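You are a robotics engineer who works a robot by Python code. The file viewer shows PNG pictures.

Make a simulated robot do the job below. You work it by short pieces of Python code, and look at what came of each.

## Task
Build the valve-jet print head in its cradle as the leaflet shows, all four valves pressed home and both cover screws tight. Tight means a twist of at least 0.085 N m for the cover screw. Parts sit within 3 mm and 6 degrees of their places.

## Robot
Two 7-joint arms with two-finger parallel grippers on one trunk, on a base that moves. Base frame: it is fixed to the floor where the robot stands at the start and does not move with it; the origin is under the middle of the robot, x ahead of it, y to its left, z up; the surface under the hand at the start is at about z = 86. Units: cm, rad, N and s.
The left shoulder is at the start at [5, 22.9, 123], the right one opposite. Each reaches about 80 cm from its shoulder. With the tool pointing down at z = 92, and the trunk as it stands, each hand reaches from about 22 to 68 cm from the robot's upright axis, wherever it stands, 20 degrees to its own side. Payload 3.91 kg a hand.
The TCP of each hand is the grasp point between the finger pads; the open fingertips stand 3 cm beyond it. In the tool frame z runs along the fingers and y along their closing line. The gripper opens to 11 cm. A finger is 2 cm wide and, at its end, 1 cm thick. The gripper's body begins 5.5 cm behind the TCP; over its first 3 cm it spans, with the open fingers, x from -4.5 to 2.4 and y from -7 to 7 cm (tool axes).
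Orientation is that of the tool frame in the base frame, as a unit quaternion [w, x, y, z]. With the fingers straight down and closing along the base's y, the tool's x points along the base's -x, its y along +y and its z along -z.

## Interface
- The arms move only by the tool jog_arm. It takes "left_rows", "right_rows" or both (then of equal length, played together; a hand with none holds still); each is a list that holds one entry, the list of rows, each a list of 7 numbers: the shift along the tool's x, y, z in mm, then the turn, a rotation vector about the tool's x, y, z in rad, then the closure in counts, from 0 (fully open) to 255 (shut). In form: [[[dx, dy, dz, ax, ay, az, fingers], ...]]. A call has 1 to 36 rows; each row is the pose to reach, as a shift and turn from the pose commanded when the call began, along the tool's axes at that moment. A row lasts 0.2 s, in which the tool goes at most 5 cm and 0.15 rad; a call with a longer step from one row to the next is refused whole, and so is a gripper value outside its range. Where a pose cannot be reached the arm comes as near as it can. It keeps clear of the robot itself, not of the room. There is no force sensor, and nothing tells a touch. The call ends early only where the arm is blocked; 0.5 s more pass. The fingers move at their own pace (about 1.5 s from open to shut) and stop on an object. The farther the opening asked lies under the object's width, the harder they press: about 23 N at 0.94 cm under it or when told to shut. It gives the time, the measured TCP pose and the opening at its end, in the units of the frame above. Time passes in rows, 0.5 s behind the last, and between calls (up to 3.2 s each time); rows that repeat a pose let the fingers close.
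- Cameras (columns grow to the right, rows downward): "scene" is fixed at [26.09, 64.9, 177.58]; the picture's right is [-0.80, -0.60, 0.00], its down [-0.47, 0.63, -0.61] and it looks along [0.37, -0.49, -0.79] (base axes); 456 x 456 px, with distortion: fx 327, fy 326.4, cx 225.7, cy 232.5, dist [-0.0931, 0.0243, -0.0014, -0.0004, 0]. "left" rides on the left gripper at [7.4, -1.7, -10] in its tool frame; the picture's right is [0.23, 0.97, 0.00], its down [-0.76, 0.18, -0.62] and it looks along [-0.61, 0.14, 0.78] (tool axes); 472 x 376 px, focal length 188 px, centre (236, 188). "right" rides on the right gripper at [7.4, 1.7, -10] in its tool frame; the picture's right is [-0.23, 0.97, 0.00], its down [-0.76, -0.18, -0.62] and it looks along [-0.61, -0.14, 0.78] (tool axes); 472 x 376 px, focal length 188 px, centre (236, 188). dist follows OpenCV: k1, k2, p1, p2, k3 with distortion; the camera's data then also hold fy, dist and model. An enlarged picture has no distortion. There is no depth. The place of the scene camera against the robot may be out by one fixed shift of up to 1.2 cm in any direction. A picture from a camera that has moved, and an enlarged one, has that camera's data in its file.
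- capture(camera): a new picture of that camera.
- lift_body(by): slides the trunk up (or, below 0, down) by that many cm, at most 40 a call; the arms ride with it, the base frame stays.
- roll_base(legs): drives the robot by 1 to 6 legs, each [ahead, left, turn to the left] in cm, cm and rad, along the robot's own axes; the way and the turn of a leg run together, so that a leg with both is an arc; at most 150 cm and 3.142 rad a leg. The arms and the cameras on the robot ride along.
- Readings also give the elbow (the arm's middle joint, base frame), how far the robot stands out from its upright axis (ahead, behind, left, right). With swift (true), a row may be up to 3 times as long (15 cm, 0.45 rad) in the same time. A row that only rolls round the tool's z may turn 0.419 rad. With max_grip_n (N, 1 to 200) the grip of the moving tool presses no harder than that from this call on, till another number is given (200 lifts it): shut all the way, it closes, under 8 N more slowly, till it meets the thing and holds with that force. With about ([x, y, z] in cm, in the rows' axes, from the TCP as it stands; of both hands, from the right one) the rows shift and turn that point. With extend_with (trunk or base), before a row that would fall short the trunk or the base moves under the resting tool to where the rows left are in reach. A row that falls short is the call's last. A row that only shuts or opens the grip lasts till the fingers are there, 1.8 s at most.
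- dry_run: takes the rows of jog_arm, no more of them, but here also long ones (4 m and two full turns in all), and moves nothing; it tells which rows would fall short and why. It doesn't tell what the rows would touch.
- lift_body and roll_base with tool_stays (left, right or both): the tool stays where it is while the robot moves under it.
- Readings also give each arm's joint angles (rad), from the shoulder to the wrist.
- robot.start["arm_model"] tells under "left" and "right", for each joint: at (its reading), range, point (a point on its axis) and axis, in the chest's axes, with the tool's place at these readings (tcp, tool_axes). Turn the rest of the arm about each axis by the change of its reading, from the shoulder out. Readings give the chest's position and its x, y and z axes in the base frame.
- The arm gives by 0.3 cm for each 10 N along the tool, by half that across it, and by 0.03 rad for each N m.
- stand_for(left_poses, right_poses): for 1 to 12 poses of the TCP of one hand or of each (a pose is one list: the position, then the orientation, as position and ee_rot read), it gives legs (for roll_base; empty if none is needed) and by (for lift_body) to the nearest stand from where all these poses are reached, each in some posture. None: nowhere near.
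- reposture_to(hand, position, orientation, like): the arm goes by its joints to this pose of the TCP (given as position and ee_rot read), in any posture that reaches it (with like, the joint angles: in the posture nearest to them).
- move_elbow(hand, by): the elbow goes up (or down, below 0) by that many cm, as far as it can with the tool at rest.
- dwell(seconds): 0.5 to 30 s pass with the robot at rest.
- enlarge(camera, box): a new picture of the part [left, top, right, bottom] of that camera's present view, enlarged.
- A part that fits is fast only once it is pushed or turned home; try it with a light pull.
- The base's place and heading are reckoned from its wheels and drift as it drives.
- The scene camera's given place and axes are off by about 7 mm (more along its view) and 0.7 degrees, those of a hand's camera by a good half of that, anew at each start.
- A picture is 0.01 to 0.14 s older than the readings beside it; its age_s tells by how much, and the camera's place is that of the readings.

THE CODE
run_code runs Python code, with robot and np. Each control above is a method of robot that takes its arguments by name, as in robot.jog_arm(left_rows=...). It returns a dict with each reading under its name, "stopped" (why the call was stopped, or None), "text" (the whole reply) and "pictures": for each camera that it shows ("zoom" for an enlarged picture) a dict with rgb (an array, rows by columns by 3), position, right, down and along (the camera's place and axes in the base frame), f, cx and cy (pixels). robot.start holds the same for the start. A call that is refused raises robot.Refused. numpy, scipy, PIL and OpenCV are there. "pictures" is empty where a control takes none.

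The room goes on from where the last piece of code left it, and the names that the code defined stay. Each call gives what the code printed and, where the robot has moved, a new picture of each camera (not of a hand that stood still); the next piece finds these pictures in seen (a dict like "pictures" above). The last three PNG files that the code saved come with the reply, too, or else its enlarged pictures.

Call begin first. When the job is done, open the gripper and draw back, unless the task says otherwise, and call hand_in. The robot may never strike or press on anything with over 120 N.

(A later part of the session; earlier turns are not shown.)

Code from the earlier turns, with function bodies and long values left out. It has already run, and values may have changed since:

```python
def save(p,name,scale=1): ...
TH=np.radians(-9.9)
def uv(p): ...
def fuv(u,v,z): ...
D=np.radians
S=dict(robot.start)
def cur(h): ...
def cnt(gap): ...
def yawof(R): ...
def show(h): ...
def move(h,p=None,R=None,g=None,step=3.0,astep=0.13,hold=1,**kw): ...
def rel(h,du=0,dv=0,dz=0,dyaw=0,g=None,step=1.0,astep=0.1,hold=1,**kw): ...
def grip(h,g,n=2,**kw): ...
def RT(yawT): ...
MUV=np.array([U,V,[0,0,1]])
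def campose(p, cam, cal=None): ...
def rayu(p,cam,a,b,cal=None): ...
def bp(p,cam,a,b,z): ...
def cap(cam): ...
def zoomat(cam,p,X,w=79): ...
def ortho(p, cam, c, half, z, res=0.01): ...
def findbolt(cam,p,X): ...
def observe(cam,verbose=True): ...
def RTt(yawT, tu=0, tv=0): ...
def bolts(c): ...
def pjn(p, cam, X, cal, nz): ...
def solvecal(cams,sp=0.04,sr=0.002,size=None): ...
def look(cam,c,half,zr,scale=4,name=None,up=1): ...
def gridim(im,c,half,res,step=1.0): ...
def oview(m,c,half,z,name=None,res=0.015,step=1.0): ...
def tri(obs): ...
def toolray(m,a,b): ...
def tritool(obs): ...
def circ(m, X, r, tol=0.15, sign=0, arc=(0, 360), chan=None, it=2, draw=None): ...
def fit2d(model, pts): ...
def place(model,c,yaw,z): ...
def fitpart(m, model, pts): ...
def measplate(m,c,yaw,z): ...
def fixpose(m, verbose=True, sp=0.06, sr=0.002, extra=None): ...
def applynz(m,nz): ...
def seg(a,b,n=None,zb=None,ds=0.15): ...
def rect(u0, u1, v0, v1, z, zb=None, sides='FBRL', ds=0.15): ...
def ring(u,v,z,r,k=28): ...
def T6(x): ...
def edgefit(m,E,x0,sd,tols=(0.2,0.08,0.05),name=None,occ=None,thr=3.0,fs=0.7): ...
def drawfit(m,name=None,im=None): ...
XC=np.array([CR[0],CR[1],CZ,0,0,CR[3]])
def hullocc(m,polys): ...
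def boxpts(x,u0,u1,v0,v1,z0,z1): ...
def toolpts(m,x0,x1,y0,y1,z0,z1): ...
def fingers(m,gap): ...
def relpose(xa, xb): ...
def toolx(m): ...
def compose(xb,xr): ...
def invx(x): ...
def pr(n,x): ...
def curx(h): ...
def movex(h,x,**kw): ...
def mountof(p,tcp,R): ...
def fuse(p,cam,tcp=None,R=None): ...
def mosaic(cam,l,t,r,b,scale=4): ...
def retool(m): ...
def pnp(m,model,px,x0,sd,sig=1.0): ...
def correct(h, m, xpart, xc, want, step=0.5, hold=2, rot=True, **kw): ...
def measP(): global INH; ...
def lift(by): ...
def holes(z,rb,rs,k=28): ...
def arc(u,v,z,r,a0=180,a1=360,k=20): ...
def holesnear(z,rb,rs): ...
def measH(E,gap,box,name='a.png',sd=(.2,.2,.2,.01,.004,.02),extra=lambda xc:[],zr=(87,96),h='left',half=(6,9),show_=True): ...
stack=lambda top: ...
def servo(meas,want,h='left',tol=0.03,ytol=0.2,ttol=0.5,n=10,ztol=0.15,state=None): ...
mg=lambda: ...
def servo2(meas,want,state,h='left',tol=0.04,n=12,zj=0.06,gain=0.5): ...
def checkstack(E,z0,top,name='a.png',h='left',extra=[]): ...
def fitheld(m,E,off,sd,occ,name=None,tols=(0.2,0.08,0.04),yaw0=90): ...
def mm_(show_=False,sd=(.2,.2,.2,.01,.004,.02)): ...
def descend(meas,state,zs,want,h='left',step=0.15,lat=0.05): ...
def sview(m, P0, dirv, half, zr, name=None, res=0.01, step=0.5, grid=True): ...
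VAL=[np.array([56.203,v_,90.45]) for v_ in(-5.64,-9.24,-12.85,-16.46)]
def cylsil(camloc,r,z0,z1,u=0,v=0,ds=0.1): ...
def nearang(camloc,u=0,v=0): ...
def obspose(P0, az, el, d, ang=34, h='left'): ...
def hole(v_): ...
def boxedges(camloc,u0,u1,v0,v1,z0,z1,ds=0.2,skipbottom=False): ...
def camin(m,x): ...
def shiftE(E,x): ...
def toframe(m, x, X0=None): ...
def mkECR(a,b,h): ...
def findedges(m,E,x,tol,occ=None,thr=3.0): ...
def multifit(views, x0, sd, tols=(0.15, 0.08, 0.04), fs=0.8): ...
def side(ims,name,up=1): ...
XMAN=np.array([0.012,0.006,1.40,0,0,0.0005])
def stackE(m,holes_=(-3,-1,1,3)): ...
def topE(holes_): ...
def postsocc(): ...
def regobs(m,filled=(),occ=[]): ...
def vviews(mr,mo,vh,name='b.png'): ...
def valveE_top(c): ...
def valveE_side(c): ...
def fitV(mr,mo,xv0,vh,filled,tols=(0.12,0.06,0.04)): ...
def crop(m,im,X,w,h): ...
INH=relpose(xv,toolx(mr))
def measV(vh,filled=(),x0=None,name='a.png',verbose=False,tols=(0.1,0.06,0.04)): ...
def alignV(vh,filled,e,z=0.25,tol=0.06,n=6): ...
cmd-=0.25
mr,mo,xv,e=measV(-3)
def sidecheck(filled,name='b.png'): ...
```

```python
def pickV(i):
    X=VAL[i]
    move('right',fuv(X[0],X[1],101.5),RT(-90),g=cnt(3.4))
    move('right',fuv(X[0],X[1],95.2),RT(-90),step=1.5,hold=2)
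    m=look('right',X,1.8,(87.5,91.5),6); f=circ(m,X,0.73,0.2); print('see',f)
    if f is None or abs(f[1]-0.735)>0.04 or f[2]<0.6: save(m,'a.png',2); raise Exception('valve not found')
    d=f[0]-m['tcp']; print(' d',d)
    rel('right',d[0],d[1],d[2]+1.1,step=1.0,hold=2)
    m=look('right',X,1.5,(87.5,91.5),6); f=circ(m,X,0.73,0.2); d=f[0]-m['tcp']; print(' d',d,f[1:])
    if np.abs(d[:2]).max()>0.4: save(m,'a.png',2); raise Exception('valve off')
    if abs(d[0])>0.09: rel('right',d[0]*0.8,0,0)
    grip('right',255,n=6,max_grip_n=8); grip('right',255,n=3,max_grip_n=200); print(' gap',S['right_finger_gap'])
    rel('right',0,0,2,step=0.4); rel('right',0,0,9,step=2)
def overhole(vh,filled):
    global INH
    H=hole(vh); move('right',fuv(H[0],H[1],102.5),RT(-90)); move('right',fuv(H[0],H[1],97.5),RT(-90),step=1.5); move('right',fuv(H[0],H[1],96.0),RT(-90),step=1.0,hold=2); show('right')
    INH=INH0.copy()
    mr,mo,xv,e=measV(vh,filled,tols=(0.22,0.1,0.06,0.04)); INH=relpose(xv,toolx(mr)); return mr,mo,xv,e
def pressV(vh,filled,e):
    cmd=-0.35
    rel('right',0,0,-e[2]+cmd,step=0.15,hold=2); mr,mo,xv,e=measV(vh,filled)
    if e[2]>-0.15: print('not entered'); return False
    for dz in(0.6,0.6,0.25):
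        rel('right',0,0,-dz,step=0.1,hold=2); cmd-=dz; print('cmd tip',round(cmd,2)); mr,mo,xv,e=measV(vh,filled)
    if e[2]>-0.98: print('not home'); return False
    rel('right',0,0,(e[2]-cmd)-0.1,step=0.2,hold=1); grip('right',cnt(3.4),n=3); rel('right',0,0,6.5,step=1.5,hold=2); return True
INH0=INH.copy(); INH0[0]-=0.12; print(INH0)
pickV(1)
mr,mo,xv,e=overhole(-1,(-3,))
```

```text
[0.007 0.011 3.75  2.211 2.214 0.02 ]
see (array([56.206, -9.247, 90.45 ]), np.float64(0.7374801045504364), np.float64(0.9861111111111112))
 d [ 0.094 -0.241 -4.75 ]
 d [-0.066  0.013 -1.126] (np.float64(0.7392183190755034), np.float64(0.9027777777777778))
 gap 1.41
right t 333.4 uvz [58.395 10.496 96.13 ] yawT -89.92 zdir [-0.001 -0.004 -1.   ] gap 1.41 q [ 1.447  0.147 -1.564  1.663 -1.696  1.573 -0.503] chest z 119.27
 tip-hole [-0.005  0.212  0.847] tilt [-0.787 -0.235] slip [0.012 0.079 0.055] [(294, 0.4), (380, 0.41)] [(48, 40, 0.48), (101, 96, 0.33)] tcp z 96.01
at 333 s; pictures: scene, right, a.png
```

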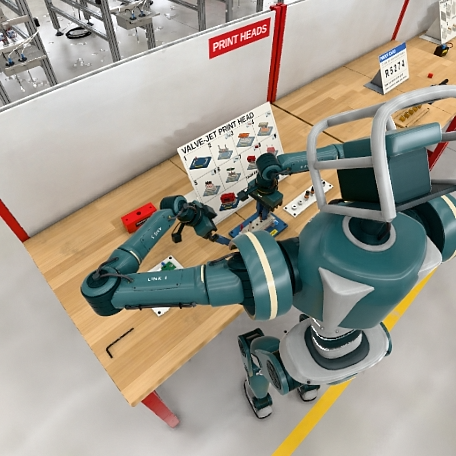

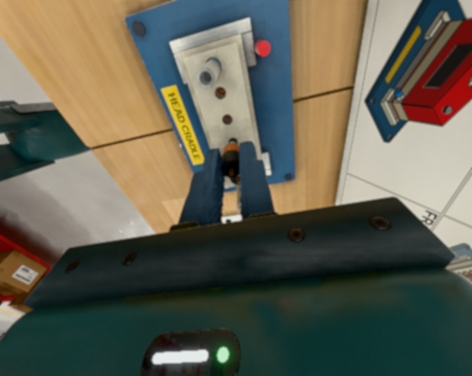

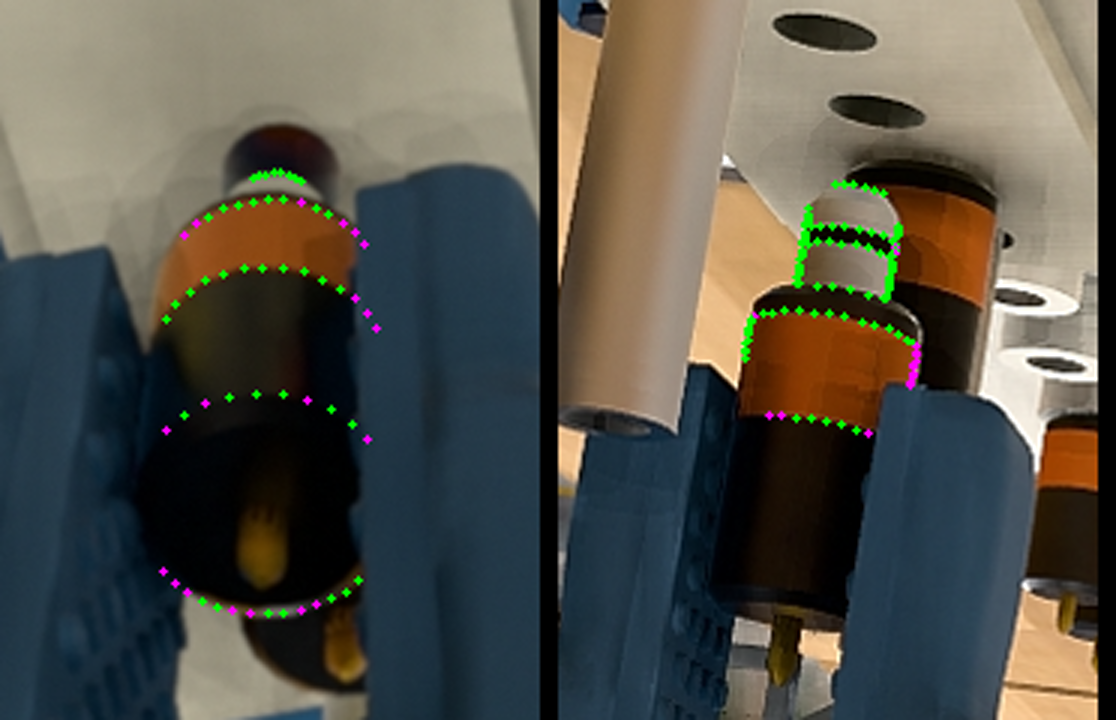

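```python
mr,mo,xv,e=alignV(-1,(-3,),e,tol=0.075)
if np.linalg.norm(e[:2])<0.08:
    ok=pressV(-1,(-3,),e); show('right')
    if ok: mo=sidecheck((-3,-1))
```

```text
tip-hole [0.055 0.042 0.324] tilt [-0.72  -0.254] slip [-0.001 -0.002 -0.003] [(294, 0.39), (374, 0.38)] [(47, 45, 0.48), (101, 96, 0.35)] tcp z 95.49
 tip-hole [ 0.006  0.015 -0.283] tilt [-0.146 -0.078] slip [-0.016  0.003 -0.02 ] [(325, 0.46), (429, 0.32)] [(48, 42, 0.52), (93, 85, 0.34)] tcp z 94.90
cmd tip -0.95
 tip-hole [ 0.011  0.037 -0.551] tilt [ 0.156 -0.209] slip [-0.016  0.017 -0.017] [(307, 0.45), (417, 0.3)] [(48, 40, 0.41), (63, 58, 0.38)] tcp z 94.63
cmd tip -1.55
 tip-hole [ 0.023  0.021 -1.009] tilt [-0.161 -0.61 ] slip [-0.012  0.006 -0.017] [(281, 0.42), (419, 0.28)] [(46, 40, 0.39), (30, 30, 0.39)] tcp z 94.17
cmd tip -1.8
 tip-hole [ 0.022  0.017 -1.018] tilt [-0.45  -0.494] slip [-0.018  0.004 -0.014] [(279, 0.48), (411, 0.32)] [(43, 38, 0.45), (30, 28, 0.35)] tcp z 94.16
right t 345.9 uvz [ 58.279  10.344 100.53 ] yawT -89.92 zdir [-0.001 -0.002 -1.   ] gap 3.35 q [ 1.518  0.152 -1.499  1.672 -1.616  1.641 -0.501] chest z 119.25
431 0.33
at 346 s; pictures: scene, right, a.png, b.png
```

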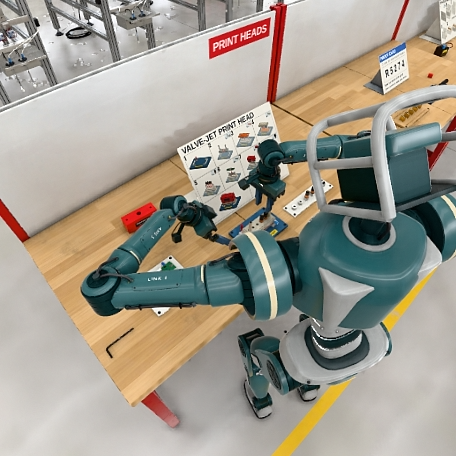

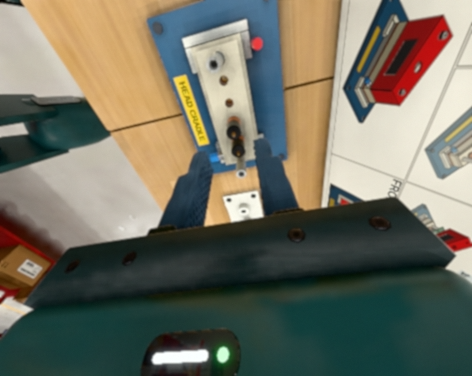

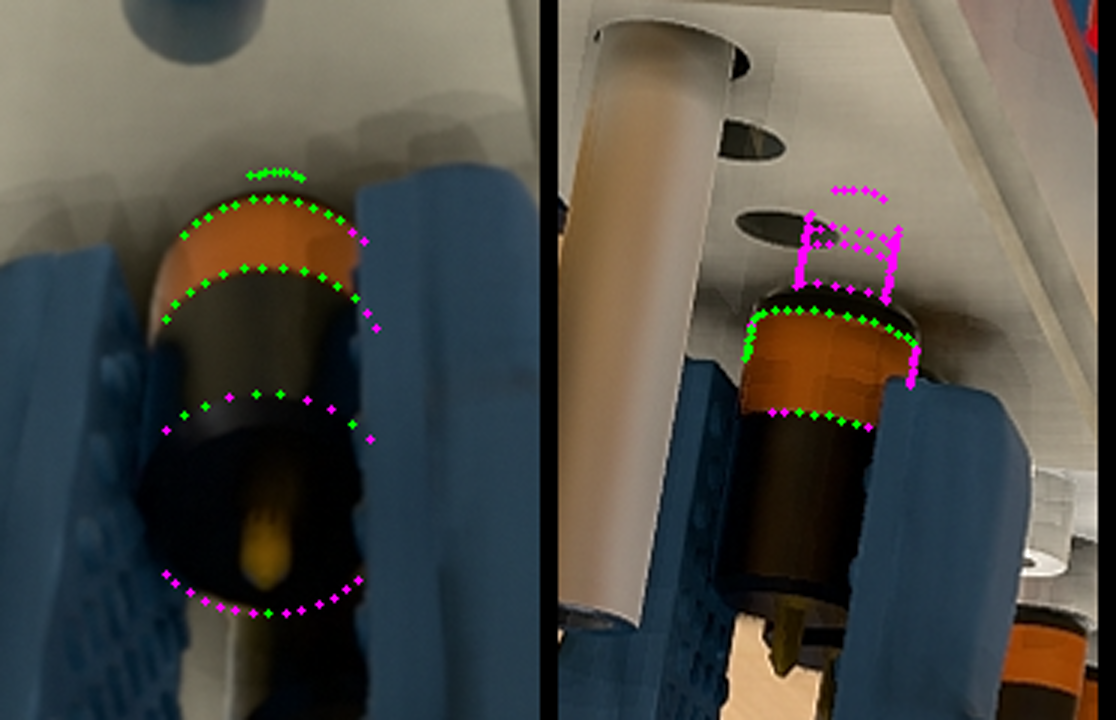

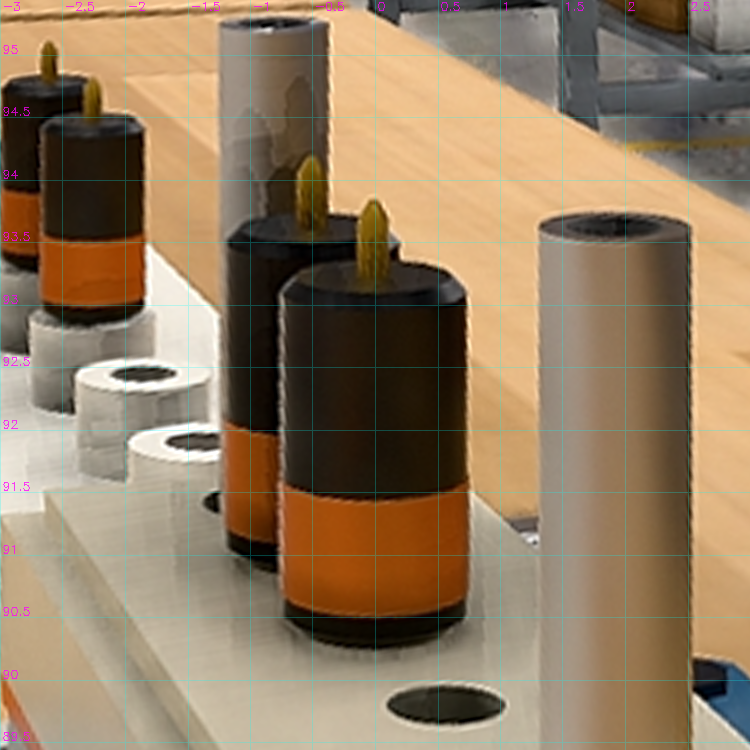

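```python
rel('left',2.2,2.2,0.3,hold=2); show('left')
pickV(2)
mr,mo,xv,e=overhole(1,(-3,-1))
```

```text
left t 347.4 uvz [65.947 28.239 96.38 ] yawT -109.72 zdir [-0.219 -0.604 -0.766] gap 10.99 q [ 0.962  1.34  -1.166  2.025 -1.197  1.012  2.143] chest z 119.25
see (array([ 56.164, -12.774,  90.45 ]), np.float64(0.7370882272220517), np.float64(0.9722222222222222))
 d [-0.06  -0.231 -4.701]
 d [ 0.082 -0.045 -1.068] (np.float64(0.7401398744678225), np.float64(0.8472222222222222))
 gap 1.38
right t 365.7 uvz [58.249 12.206 95.92 ] yawT -89.92 zdir [-0.008  0.006 -1.   ] gap 1.38 q [ 1.457  0.099 -1.581  1.637 -1.674  1.557 -0.482] chest z 119.12
 tip-hole [-0.09  -0.036  0.766] tilt [-0.426  0.158] slip [0.017 0.03  0.103] [(182, 0.46), (432, 0.3)] [(45, 31, 0.47), (84, 82, 0.27)] tcp z 95.88
at 366 s; pictures: scene, right, left, a.png
```

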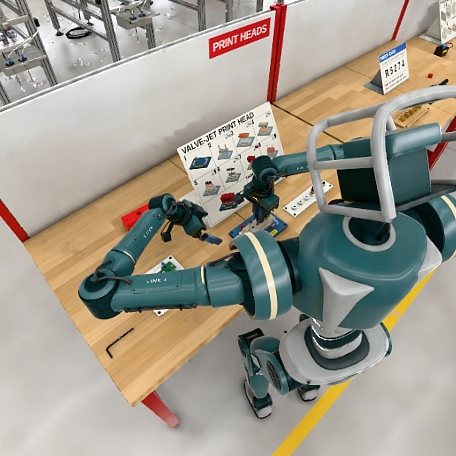

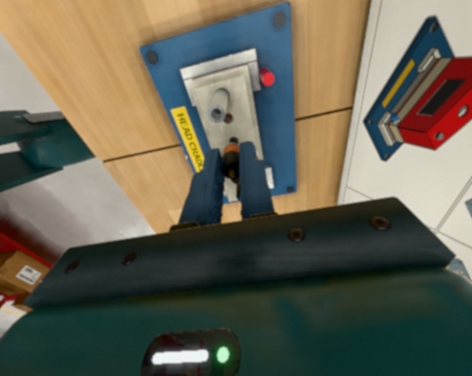

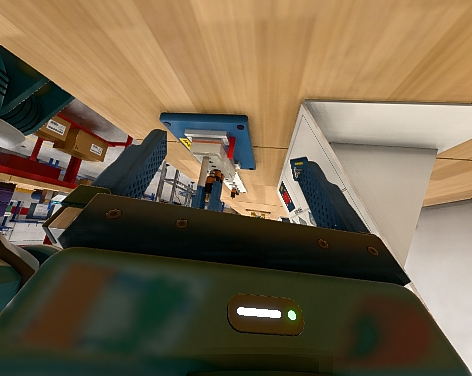

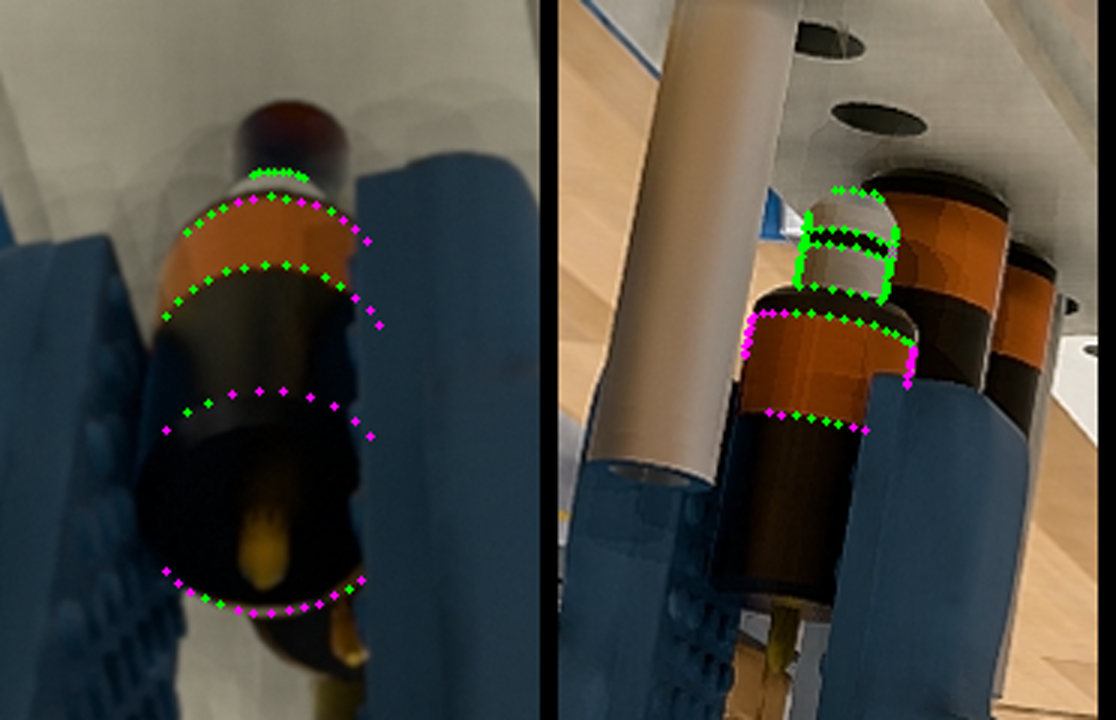

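```python
mr,mo,xv,e=alignV(1,(-3,-1),e,tol=0.075)
vviews(mr,mo,1,'b.png')
```

```text
tip-hole [-0.016 -0.091  0.271] tilt [-0.253 -0.   ] slip [0.    0.004 0.014] [(191, 0.5), (420, 0.29)] [(49, 46, 0.48), (84, 81, 0.4)] tcp z 95.37
 tip-hole [-0.013  0.022  0.262] tilt [-0.348 -0.079] slip [-0.002  0.002  0.007] [(167, 0.46), (424, 0.29)] [(46, 37, 0.37), (84, 73, 0.32)] tcp z 95.37
at 367 s; pictures: scene, right, a.png, b.png
```

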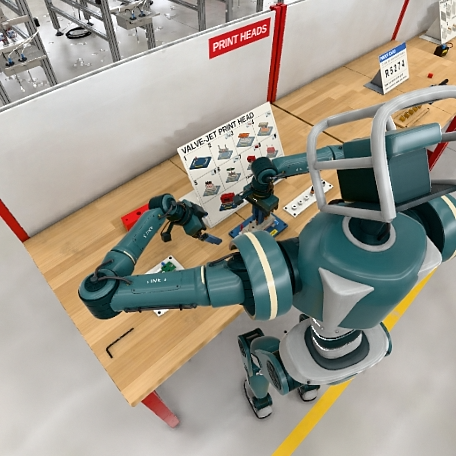

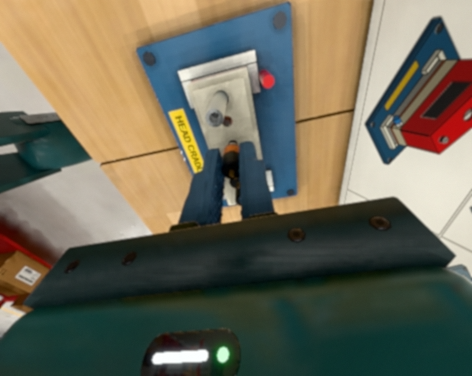

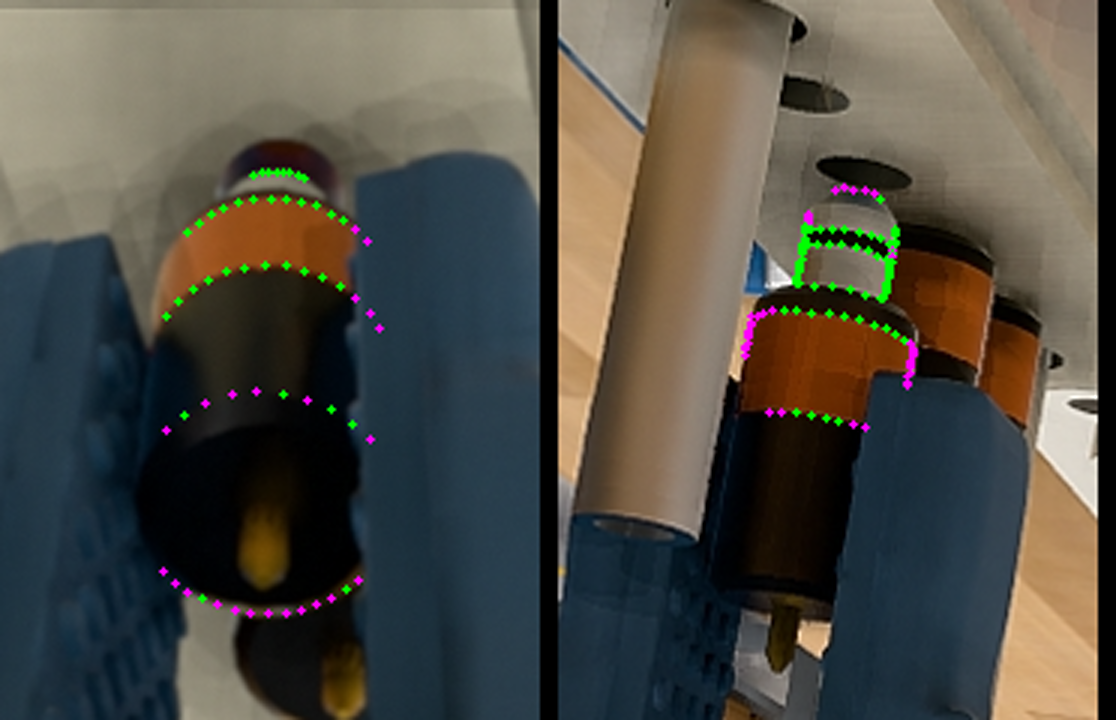

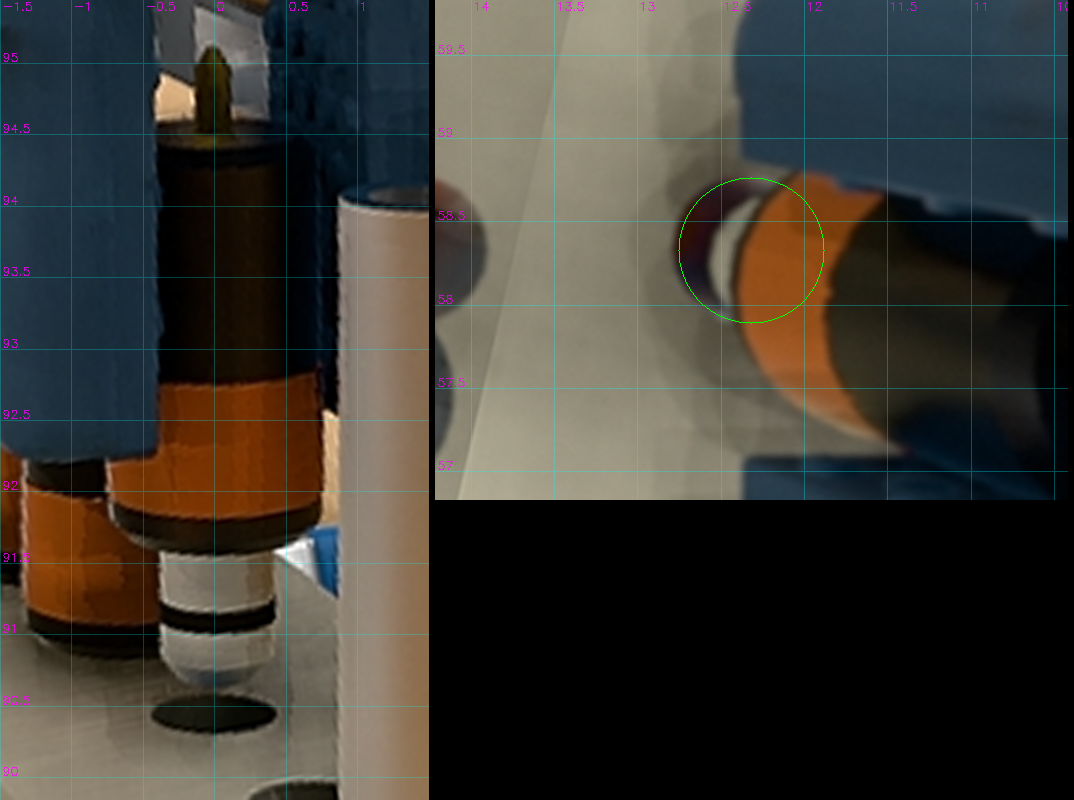

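```python
ok=pressV(1,(-3,-1),e); show('right')
if ok:
    mo=sidecheck((-3,-1,1))
    pickV(3)
    mr,mo,xv,e=overhole(3,(-3,-1,1))
    vviews(mr,mo,3,'c.png')
```

```text
tip-hole [ 0.023  0.05  -0.217] tilt [0.208 0.116] slip [-0.002  0.009 -0.01 ] [(214, 0.44), (434, 0.32)] [(49, 43, 0.49), (77, 67, 0.37)] tcp z 94.91
cmd tip -0.95
 tip-hole [ 0.018  0.058 -0.555] tilt [0.07  0.031] slip [-0.014  0.006 -0.026] [(206, 0.47), (428, 0.32)] [(49, 39, 0.36), (46, 46, 0.34)] tcp z 94.59
cmd tip -1.55
 tip-hole [ 0.027  0.049 -1.004] tilt [-0.179  0.013] slip [-0.014 -0.011 -0.027] [(172, 0.56), (420, 0.35)] [(49, 43, 0.46), (14, 14, 0.36)] tcp z 94.14
cmd tip -1.8
 tip-hole [ 0.032  0.072 -1.003] tilt [-0.353 -0.108] slip [-0.013 -0.005 -0.012] [(162, 0.56), (417, 0.37)] [(49, 40, 0.34), (14, 14, 0.33)] tcp z 94.13
right t 378.7 uvz [ 58.247  12.216 100.71 ] yawT -89.83 zdir [-0.007  0.004 -1.   ] gap 3.37 q [ 1.532  0.098 -1.513  1.648 -1.597  1.627 -0.471] chest z 119.05
440 0.36
see (array([ 56.107, -16.355,  90.45 ]), np.float64(0.7381010008460246), np.float64(0.9583333333333334))
 d [-0.145  0.05  -4.804]
 d [-0.043 -0.15  -1.103] (np.float64(0.7354781307961358), np.float64(0.8194444444444444))
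 gap 1.4
right t 397.8 uvz [58.295 14.326 95.97 ] yawT -90.08 zdir [-0.001 -0.002 -1.   ] gap 1.4 q [ 1.457  0.044 -1.59   1.618 -1.684  1.553 -0.44 ] chest z 119.36
 tip-hole [-0.128 -0.145  0.813] tilt [-0.826 -0.34 ] slip [ 0.006 -0.119  0.043] [(146, 0.57), (404, 0.36)] [(18, 14, 0.78), (31, 30, 0.3)] tcp z 95.99
at 398 s; pictures: scene, right, b.png, a.png, c.png
```

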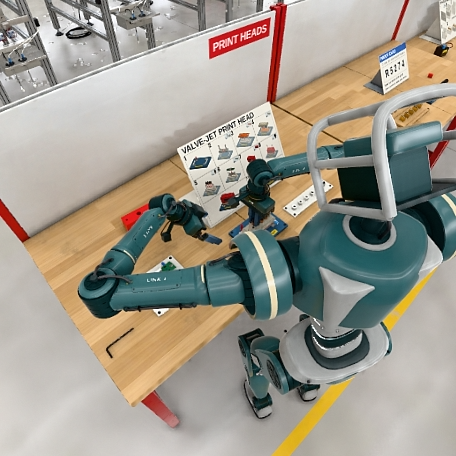

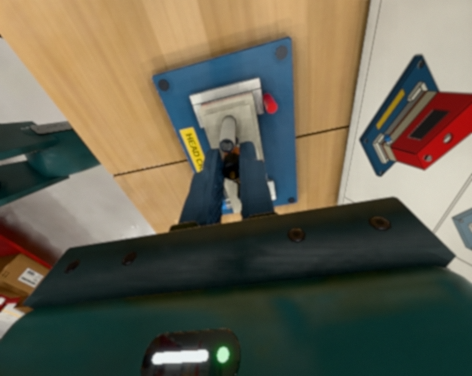

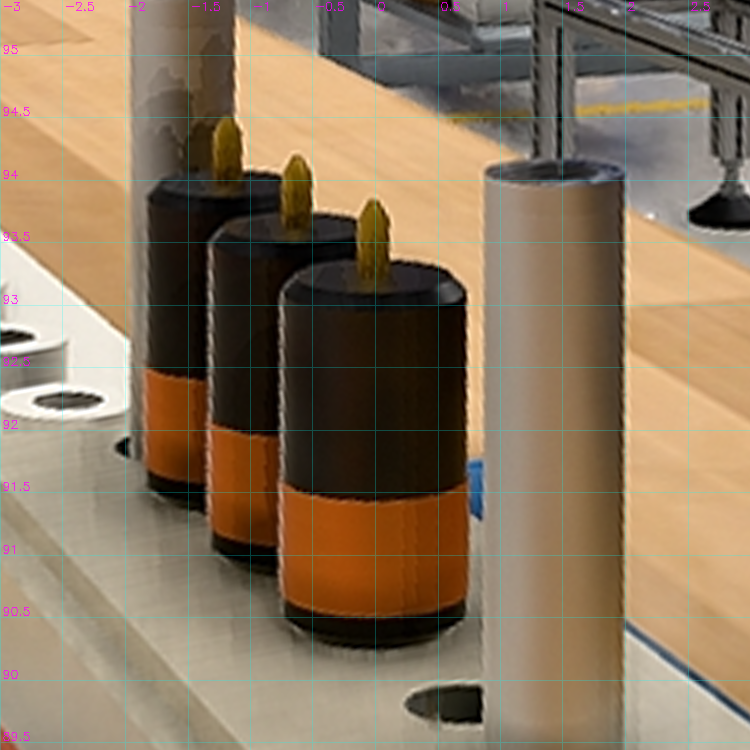

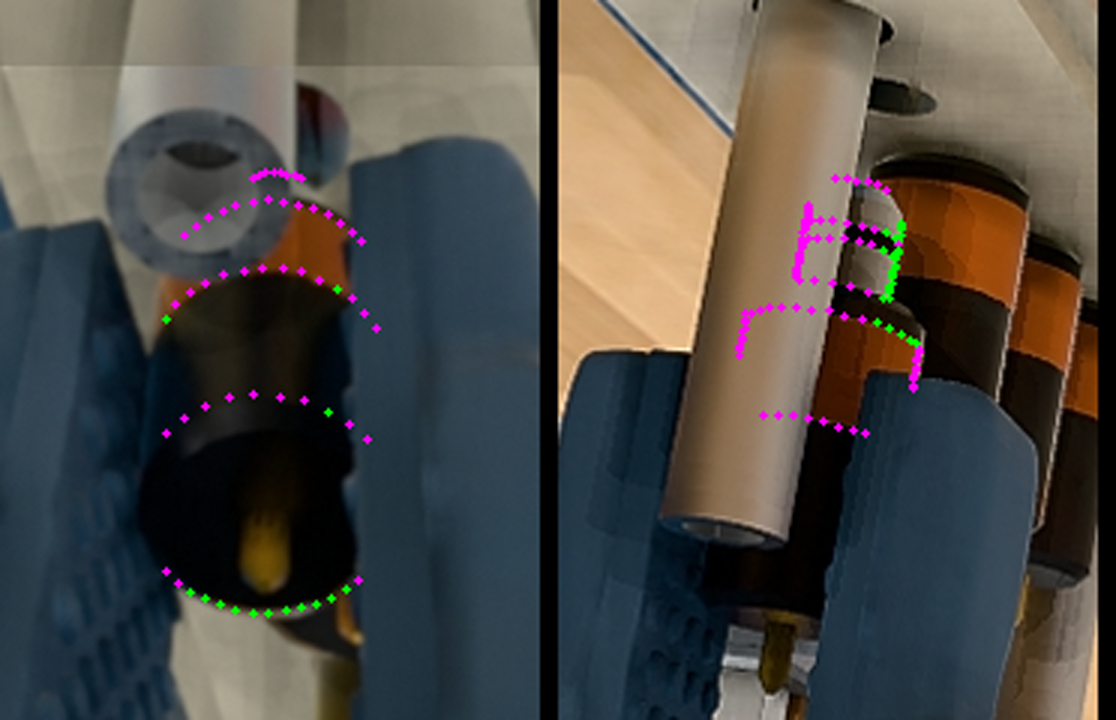

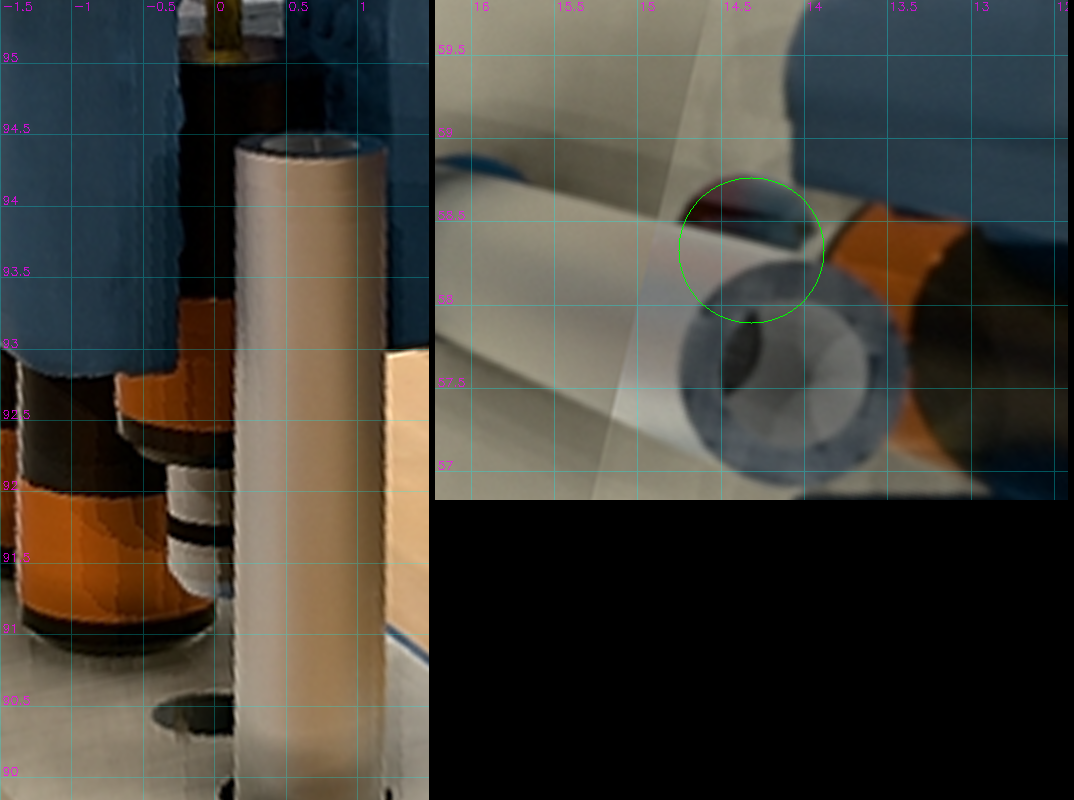

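```python
e=e-np.array([0,0.02,0])
mr,mo,xv,e=alignV(3,(-3,-1,1),e,tol=0.075)
vviews(mr,mo,3,'c.png')
if np.linalg.norm(e[:2])<0.08:
    ok=pressV(3,(-3,-1,1),e); show('right')
    if ok: mo=sidecheck((-3,-1,1,3))
```

```text
tip-hole [0.09  0.044 0.346] tilt [-0.196 -0.432] slip [-0.004  0.018 -0.011] [(127, 0.5), (405, 0.36)] [(23, 19, 0.82), (38, 35, 0.34)] tcp z 95.53
 tip-hole [0.026 0.068 0.229] tilt [-0.54 -0.38] slip [-0.01  -0.005 -0.021] [(120, 0.49), (404, 0.37)] [(20, 18, 0.82), (33, 32, 0.34)] tcp z 95.42
 tip-hole [ 0.037  0.092 -0.222] tilt [-0.762 -0.042] slip [-0.041  0.046  0.029] [(118, 0.44), (383, 0.34)] [(17, 17, 0.48), (31, 29, 0.34)] tcp z 94.93
cmd tip -0.95
 tip-hole [ 0.048  0.121 -0.515] tilt [-0.674 -0.029] slip [-0.04   0.064  0.054] [(110, 0.34), (379, 0.38)] [(18, 14, 0.64), (20, 19, 0.42)] tcp z 94.61
cmd tip -1.55
 tip-hole [ 0.095  0.072 -0.98 ] tilt [-0.698 -0.439] slip [0.008 0.007 0.036] [(114, 0.38), (370, 0.38)] [(16, 12, 0.49), (5, 5, 0.43)] tcp z 94.16
cmd tip -1.8
 tip-hole [ 0.09   0.085 -0.985] tilt [-0.838 -0.357] slip [-0.004  0.016  0.04 ] [(113, 0.36), (367, 0.47)] [(14, 11, 0.55), (5, 5, 0.54)] tcp z 94.15
right t 410.8 uvz [ 58.335  14.505 100.55 ] yawT -89.92 zdir [ 0.001  0.002 -1.   ] gap 3.41 q [ 1.531  0.035 -1.522  1.62  -1.611  1.618 -0.435] chest z 119.43
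381 0.35
at 411 s; pictures: scene, right, c.png, a.png, b.png
```

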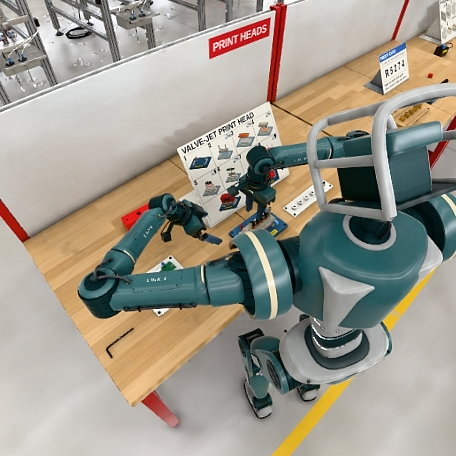

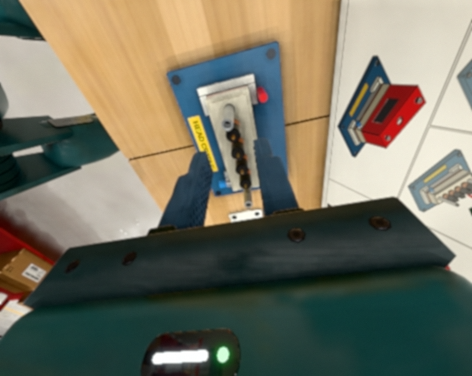

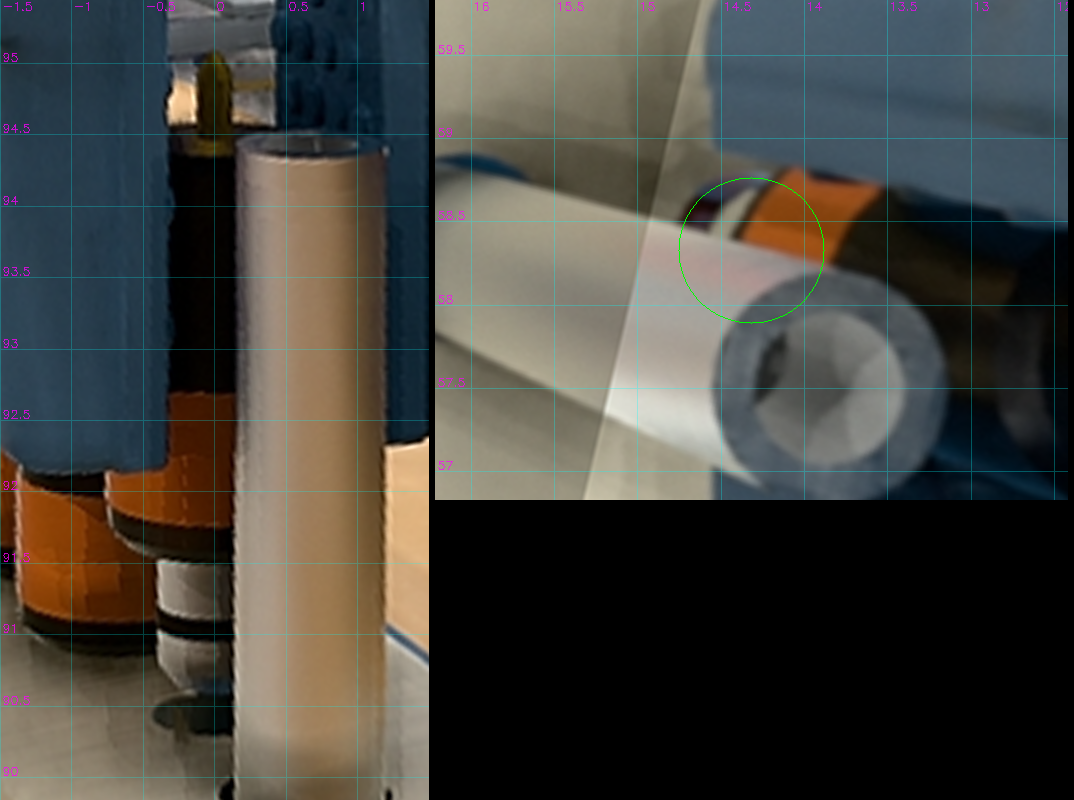

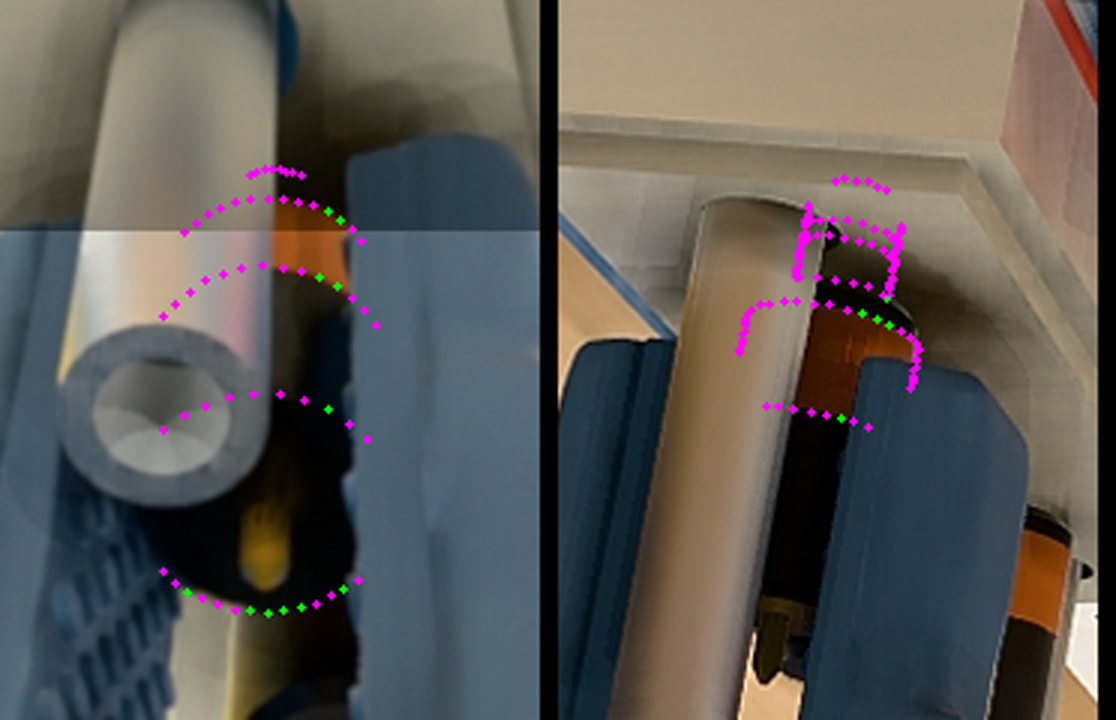

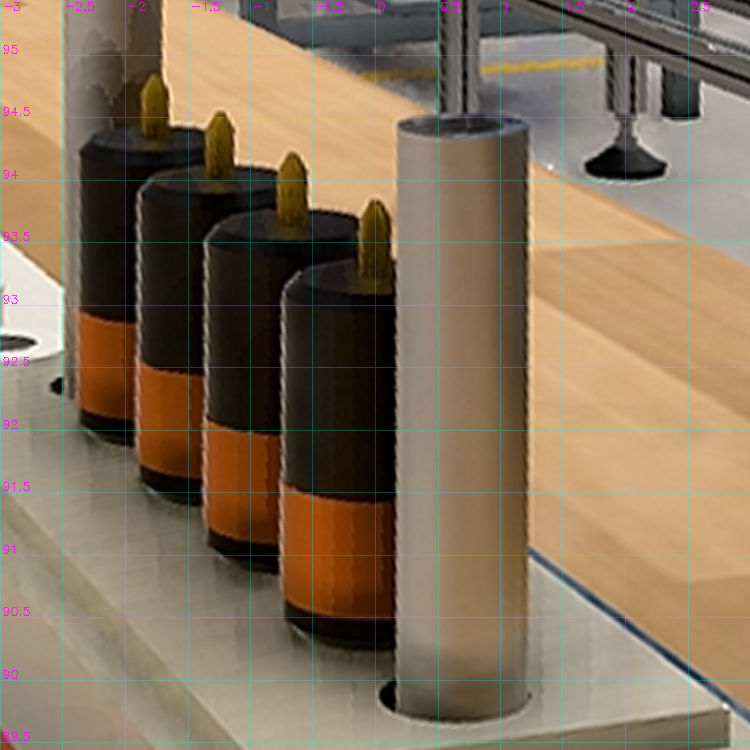

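```python
move('right',fuv(52,2,103),RT(-60),g=0)
move('right',fuv(49,9,99),RTt(-10,28,0),hold=2); show('right')
mF=look('right',(58.3,11.3),(3,7.5),(87,95),5)
def frontE(m):
    c=camin(m,XC); E=rect(-5.4,-4.0,-4,4,0.02,None,ds=0.25)+[e for e in boxedges(c,-3.04,3.04,4,6.84,0,0.7)+boxedges(c,-3.04,3.04,-6.84,-4,0,0.7) if e[0]<-2.9]
    E+=shiftE([e for e in boxedges(c,-2.2,2.2,-6,6,0.1,1.5) if e[0]<-2.1 and e[1]>-4],XMAN)
    for sv in(-1,1): E+=cylsil(c,0.5,3.6,7.2,-0.02,4.7*sv+0.02,ds=0.2)
    return E
xo,info=edgefit(mF,frontE(mF),XC,[.1,.1,.1,.002,.002,.002],tols=(0.25,0.1,0.05)); print(info)
mF=toframe(mF,xo); sview(mF,XC,(0,-1),6.5,(88,95.5),'a.png',res=0.012)
move('right',fuv(50,-14,103),RT(-60))
move('left',MUV.T@(uv(cur('left')[0])+[0,7,7]),RT(250)); move('left',fuv(64,44,102),RT(170)); move('left',fuv(66.6,47.85,97),RT(93.6),g=cnt(4.7),hold=2); show('left')
m=look('left',(66.6,47.85),(2.5,6.2),(87,89),5,'b.png')
oview(m,(66.6,47.85),(2.5,6.2),87.72,'c.png',res=0.01)
```

```text
right t 415.1 uvz [49.369  9.053 99.12 ] yawT -11.14 zdir [ 0.47  -0.004 -0.883] gap 11.01 q [ 1.545  0.384 -1.696  2.379 -2.176  1.501 -1.377] chest z 119.43
{'n': 345, 'ok': 332, 'inl': 268, 'rms': 0.49, 'sd': array([0.011, 0.005, 0.011, 0.001, 0.002, 0.001])}
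left t 426.4 uvz [66.753 47.819 96.76 ] yawT 93.74 zdir [ 0.  0. -1.] gap 4.69 q [ 1.028  1.689 -1.185  2.169 -1.607  1.408 -0.564] chest z 119.33
at 426 s; pictures: scene, right, left, a.png, b.png, c.png
```

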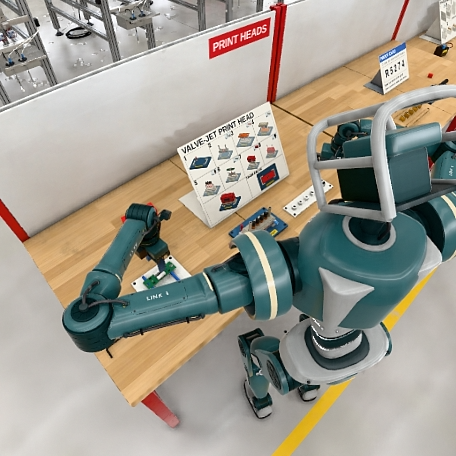

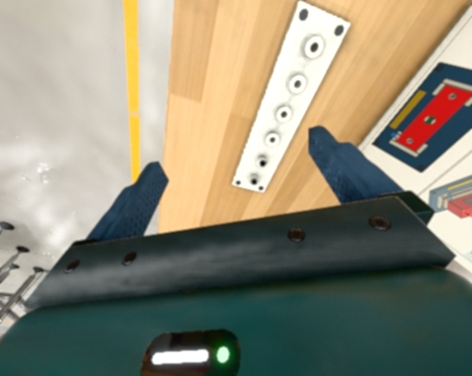

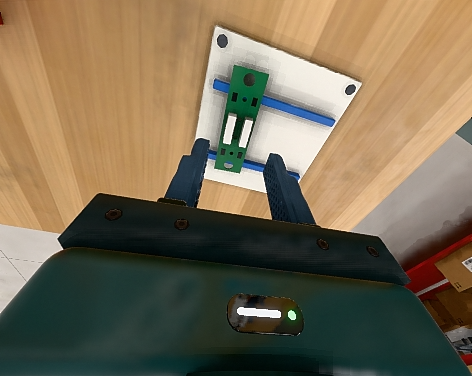

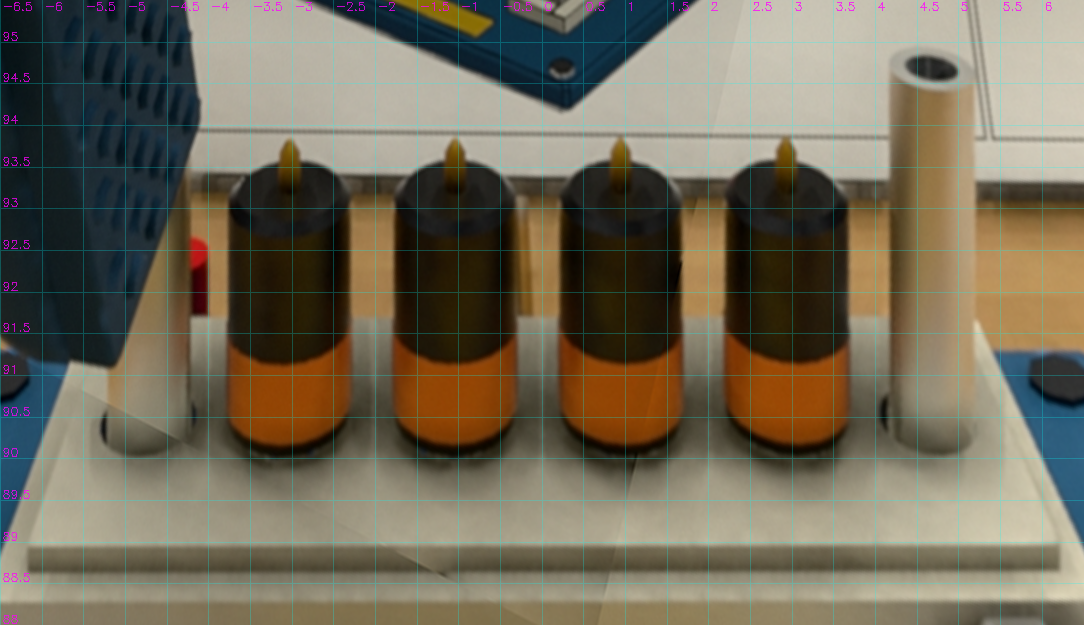

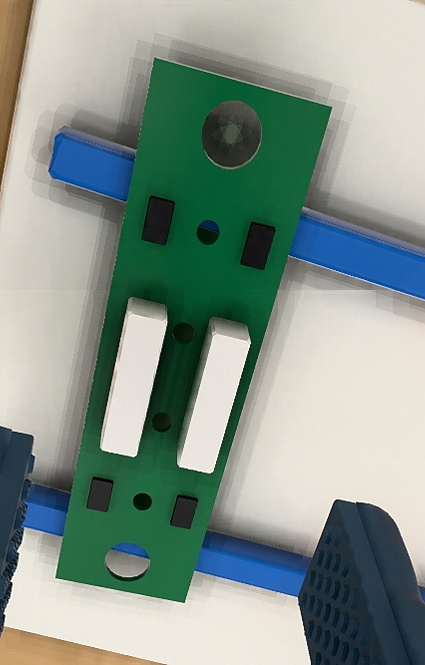

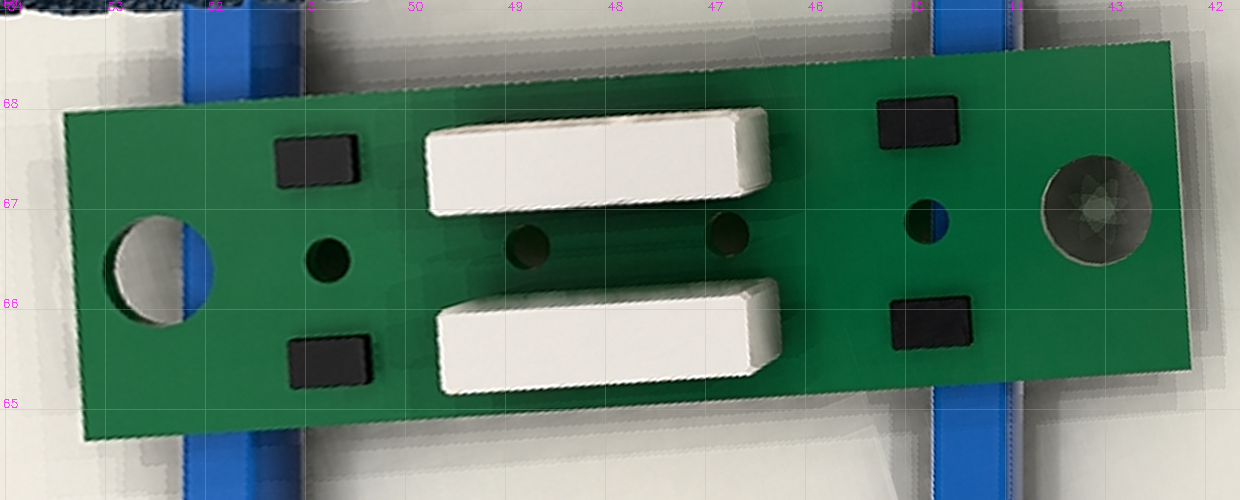

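```python
EPC=rect(-1.645,1.645,-5.535,5.535,0.2,None,ds=0.2)+holesnear(0.2,0.55,0.22)
for su in(-1,1):
    for sv in(-1,1): pass
def connocc(x): return [boxpts(x,0.45,1.35,-1.6,1.6,0.2,1.25),boxpts(x,-1.35,-0.45,-1.6,1.6,0.2,1.25)]
x0=np.array([66.69,47.78,87.52,0,0,D(3.65)])
xg,info=edgefit(m,EPC,x0,[.2,.2,.2,.002,.002,.02],tols=(0.1,0.05,0.03),name='a.png',occ=hullocc(m,connocc(x0))); pr('g',xg); print(info)
d=xg[:3]-m['tcp']; rel('left',d[0],d[1],d[2]+4.3,step=1.5,hold=2)
m=look('left',(66.6,47.85),(2.5,6.2),(87,89),4)
xg,info=edgefit(m,EPC,xg,[.2,.2,.2,.002,.002,.02],tols=(0.2,0.08,0.03),name='a.png',occ=hullocc(m,connocc(xg)+fingers(m,4.7))); pr('g',xg); print(info,xg[:3]-m['tcp'],yawof(m['R'])-np.degrees(TH))
if info['inl']>130:
    d=xg[:3]-m['tcp']; rel('left',d[0]+0.04,d[1],d[2]+2.55,step=0.8,hold=2)
    grip('left',255,n=6,max_grip_n=12); show('left')
    rel('left',0,0,2.5,step=0.8); rel('left',0,0,9,step=2,hold=2); show('left')
    m=look('left',uv(cur('left')[0]),(2.5,6.2),(98,100),4)
    xg=fitheld(m,EPC,[-0.04,0,-2.55],[.2,.2,.2,.02,.01,.02],lambda x0:hullocc(m,fingers(m,3.3)+connocc(x0)),'b.png',tols=(0.15,0.06,0.03))
    INH=relpose(xg,toolx(m))
```

```text
g [66.692 47.766 87.546] deg [0.01 0.   3.69]
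{'n': 238, 'ok': 238, 'inl': 236, 'rms': 0.22, 'sd': array([0.003, 0.004, 0.015, 0.002, 0.002, 0.001])}
g [66.606 47.838 87.583] deg [-0.01  0.01  3.6 ]
{'n': 238, 'ok': 238, 'inl': 235, 'rms': 0.21, 'sd': array([0.003, 0.005, 0.012, 0.002, 0.002, 0.001])} [ 0.025  0.053 -4.267] 93.69781309894533
left t 431.3 uvz [66.694 47.748 90.15 ] yawT 93.74 zdir [ 0.  0. -1.] gap 3.28 q [ 0.909  1.63  -1.29   2.119 -1.744  1.23  -0.534] chest z 119.33
left t 434.3 uvz [ 66.748  47.96  101.79 ] yawT 93.74 zdir [ 0.  0. -1.] gap 3.28 q [ 1.061  1.709 -1.045  2.173 -1.504  1.55  -0.576] chest z 119.33
   part vs tool [-0.042 -0.006 -2.673] deg [-0.1   0.15 -0.02]
    {'n': 238, 'ok': 168, 'inl': 160, 'rms': 0.22, 'sd': array([0.004, 0.006, 0.015, 0.003, 0.007, 0.001])}
at 434 s; pictures: scene, left, a.png, b.png
```

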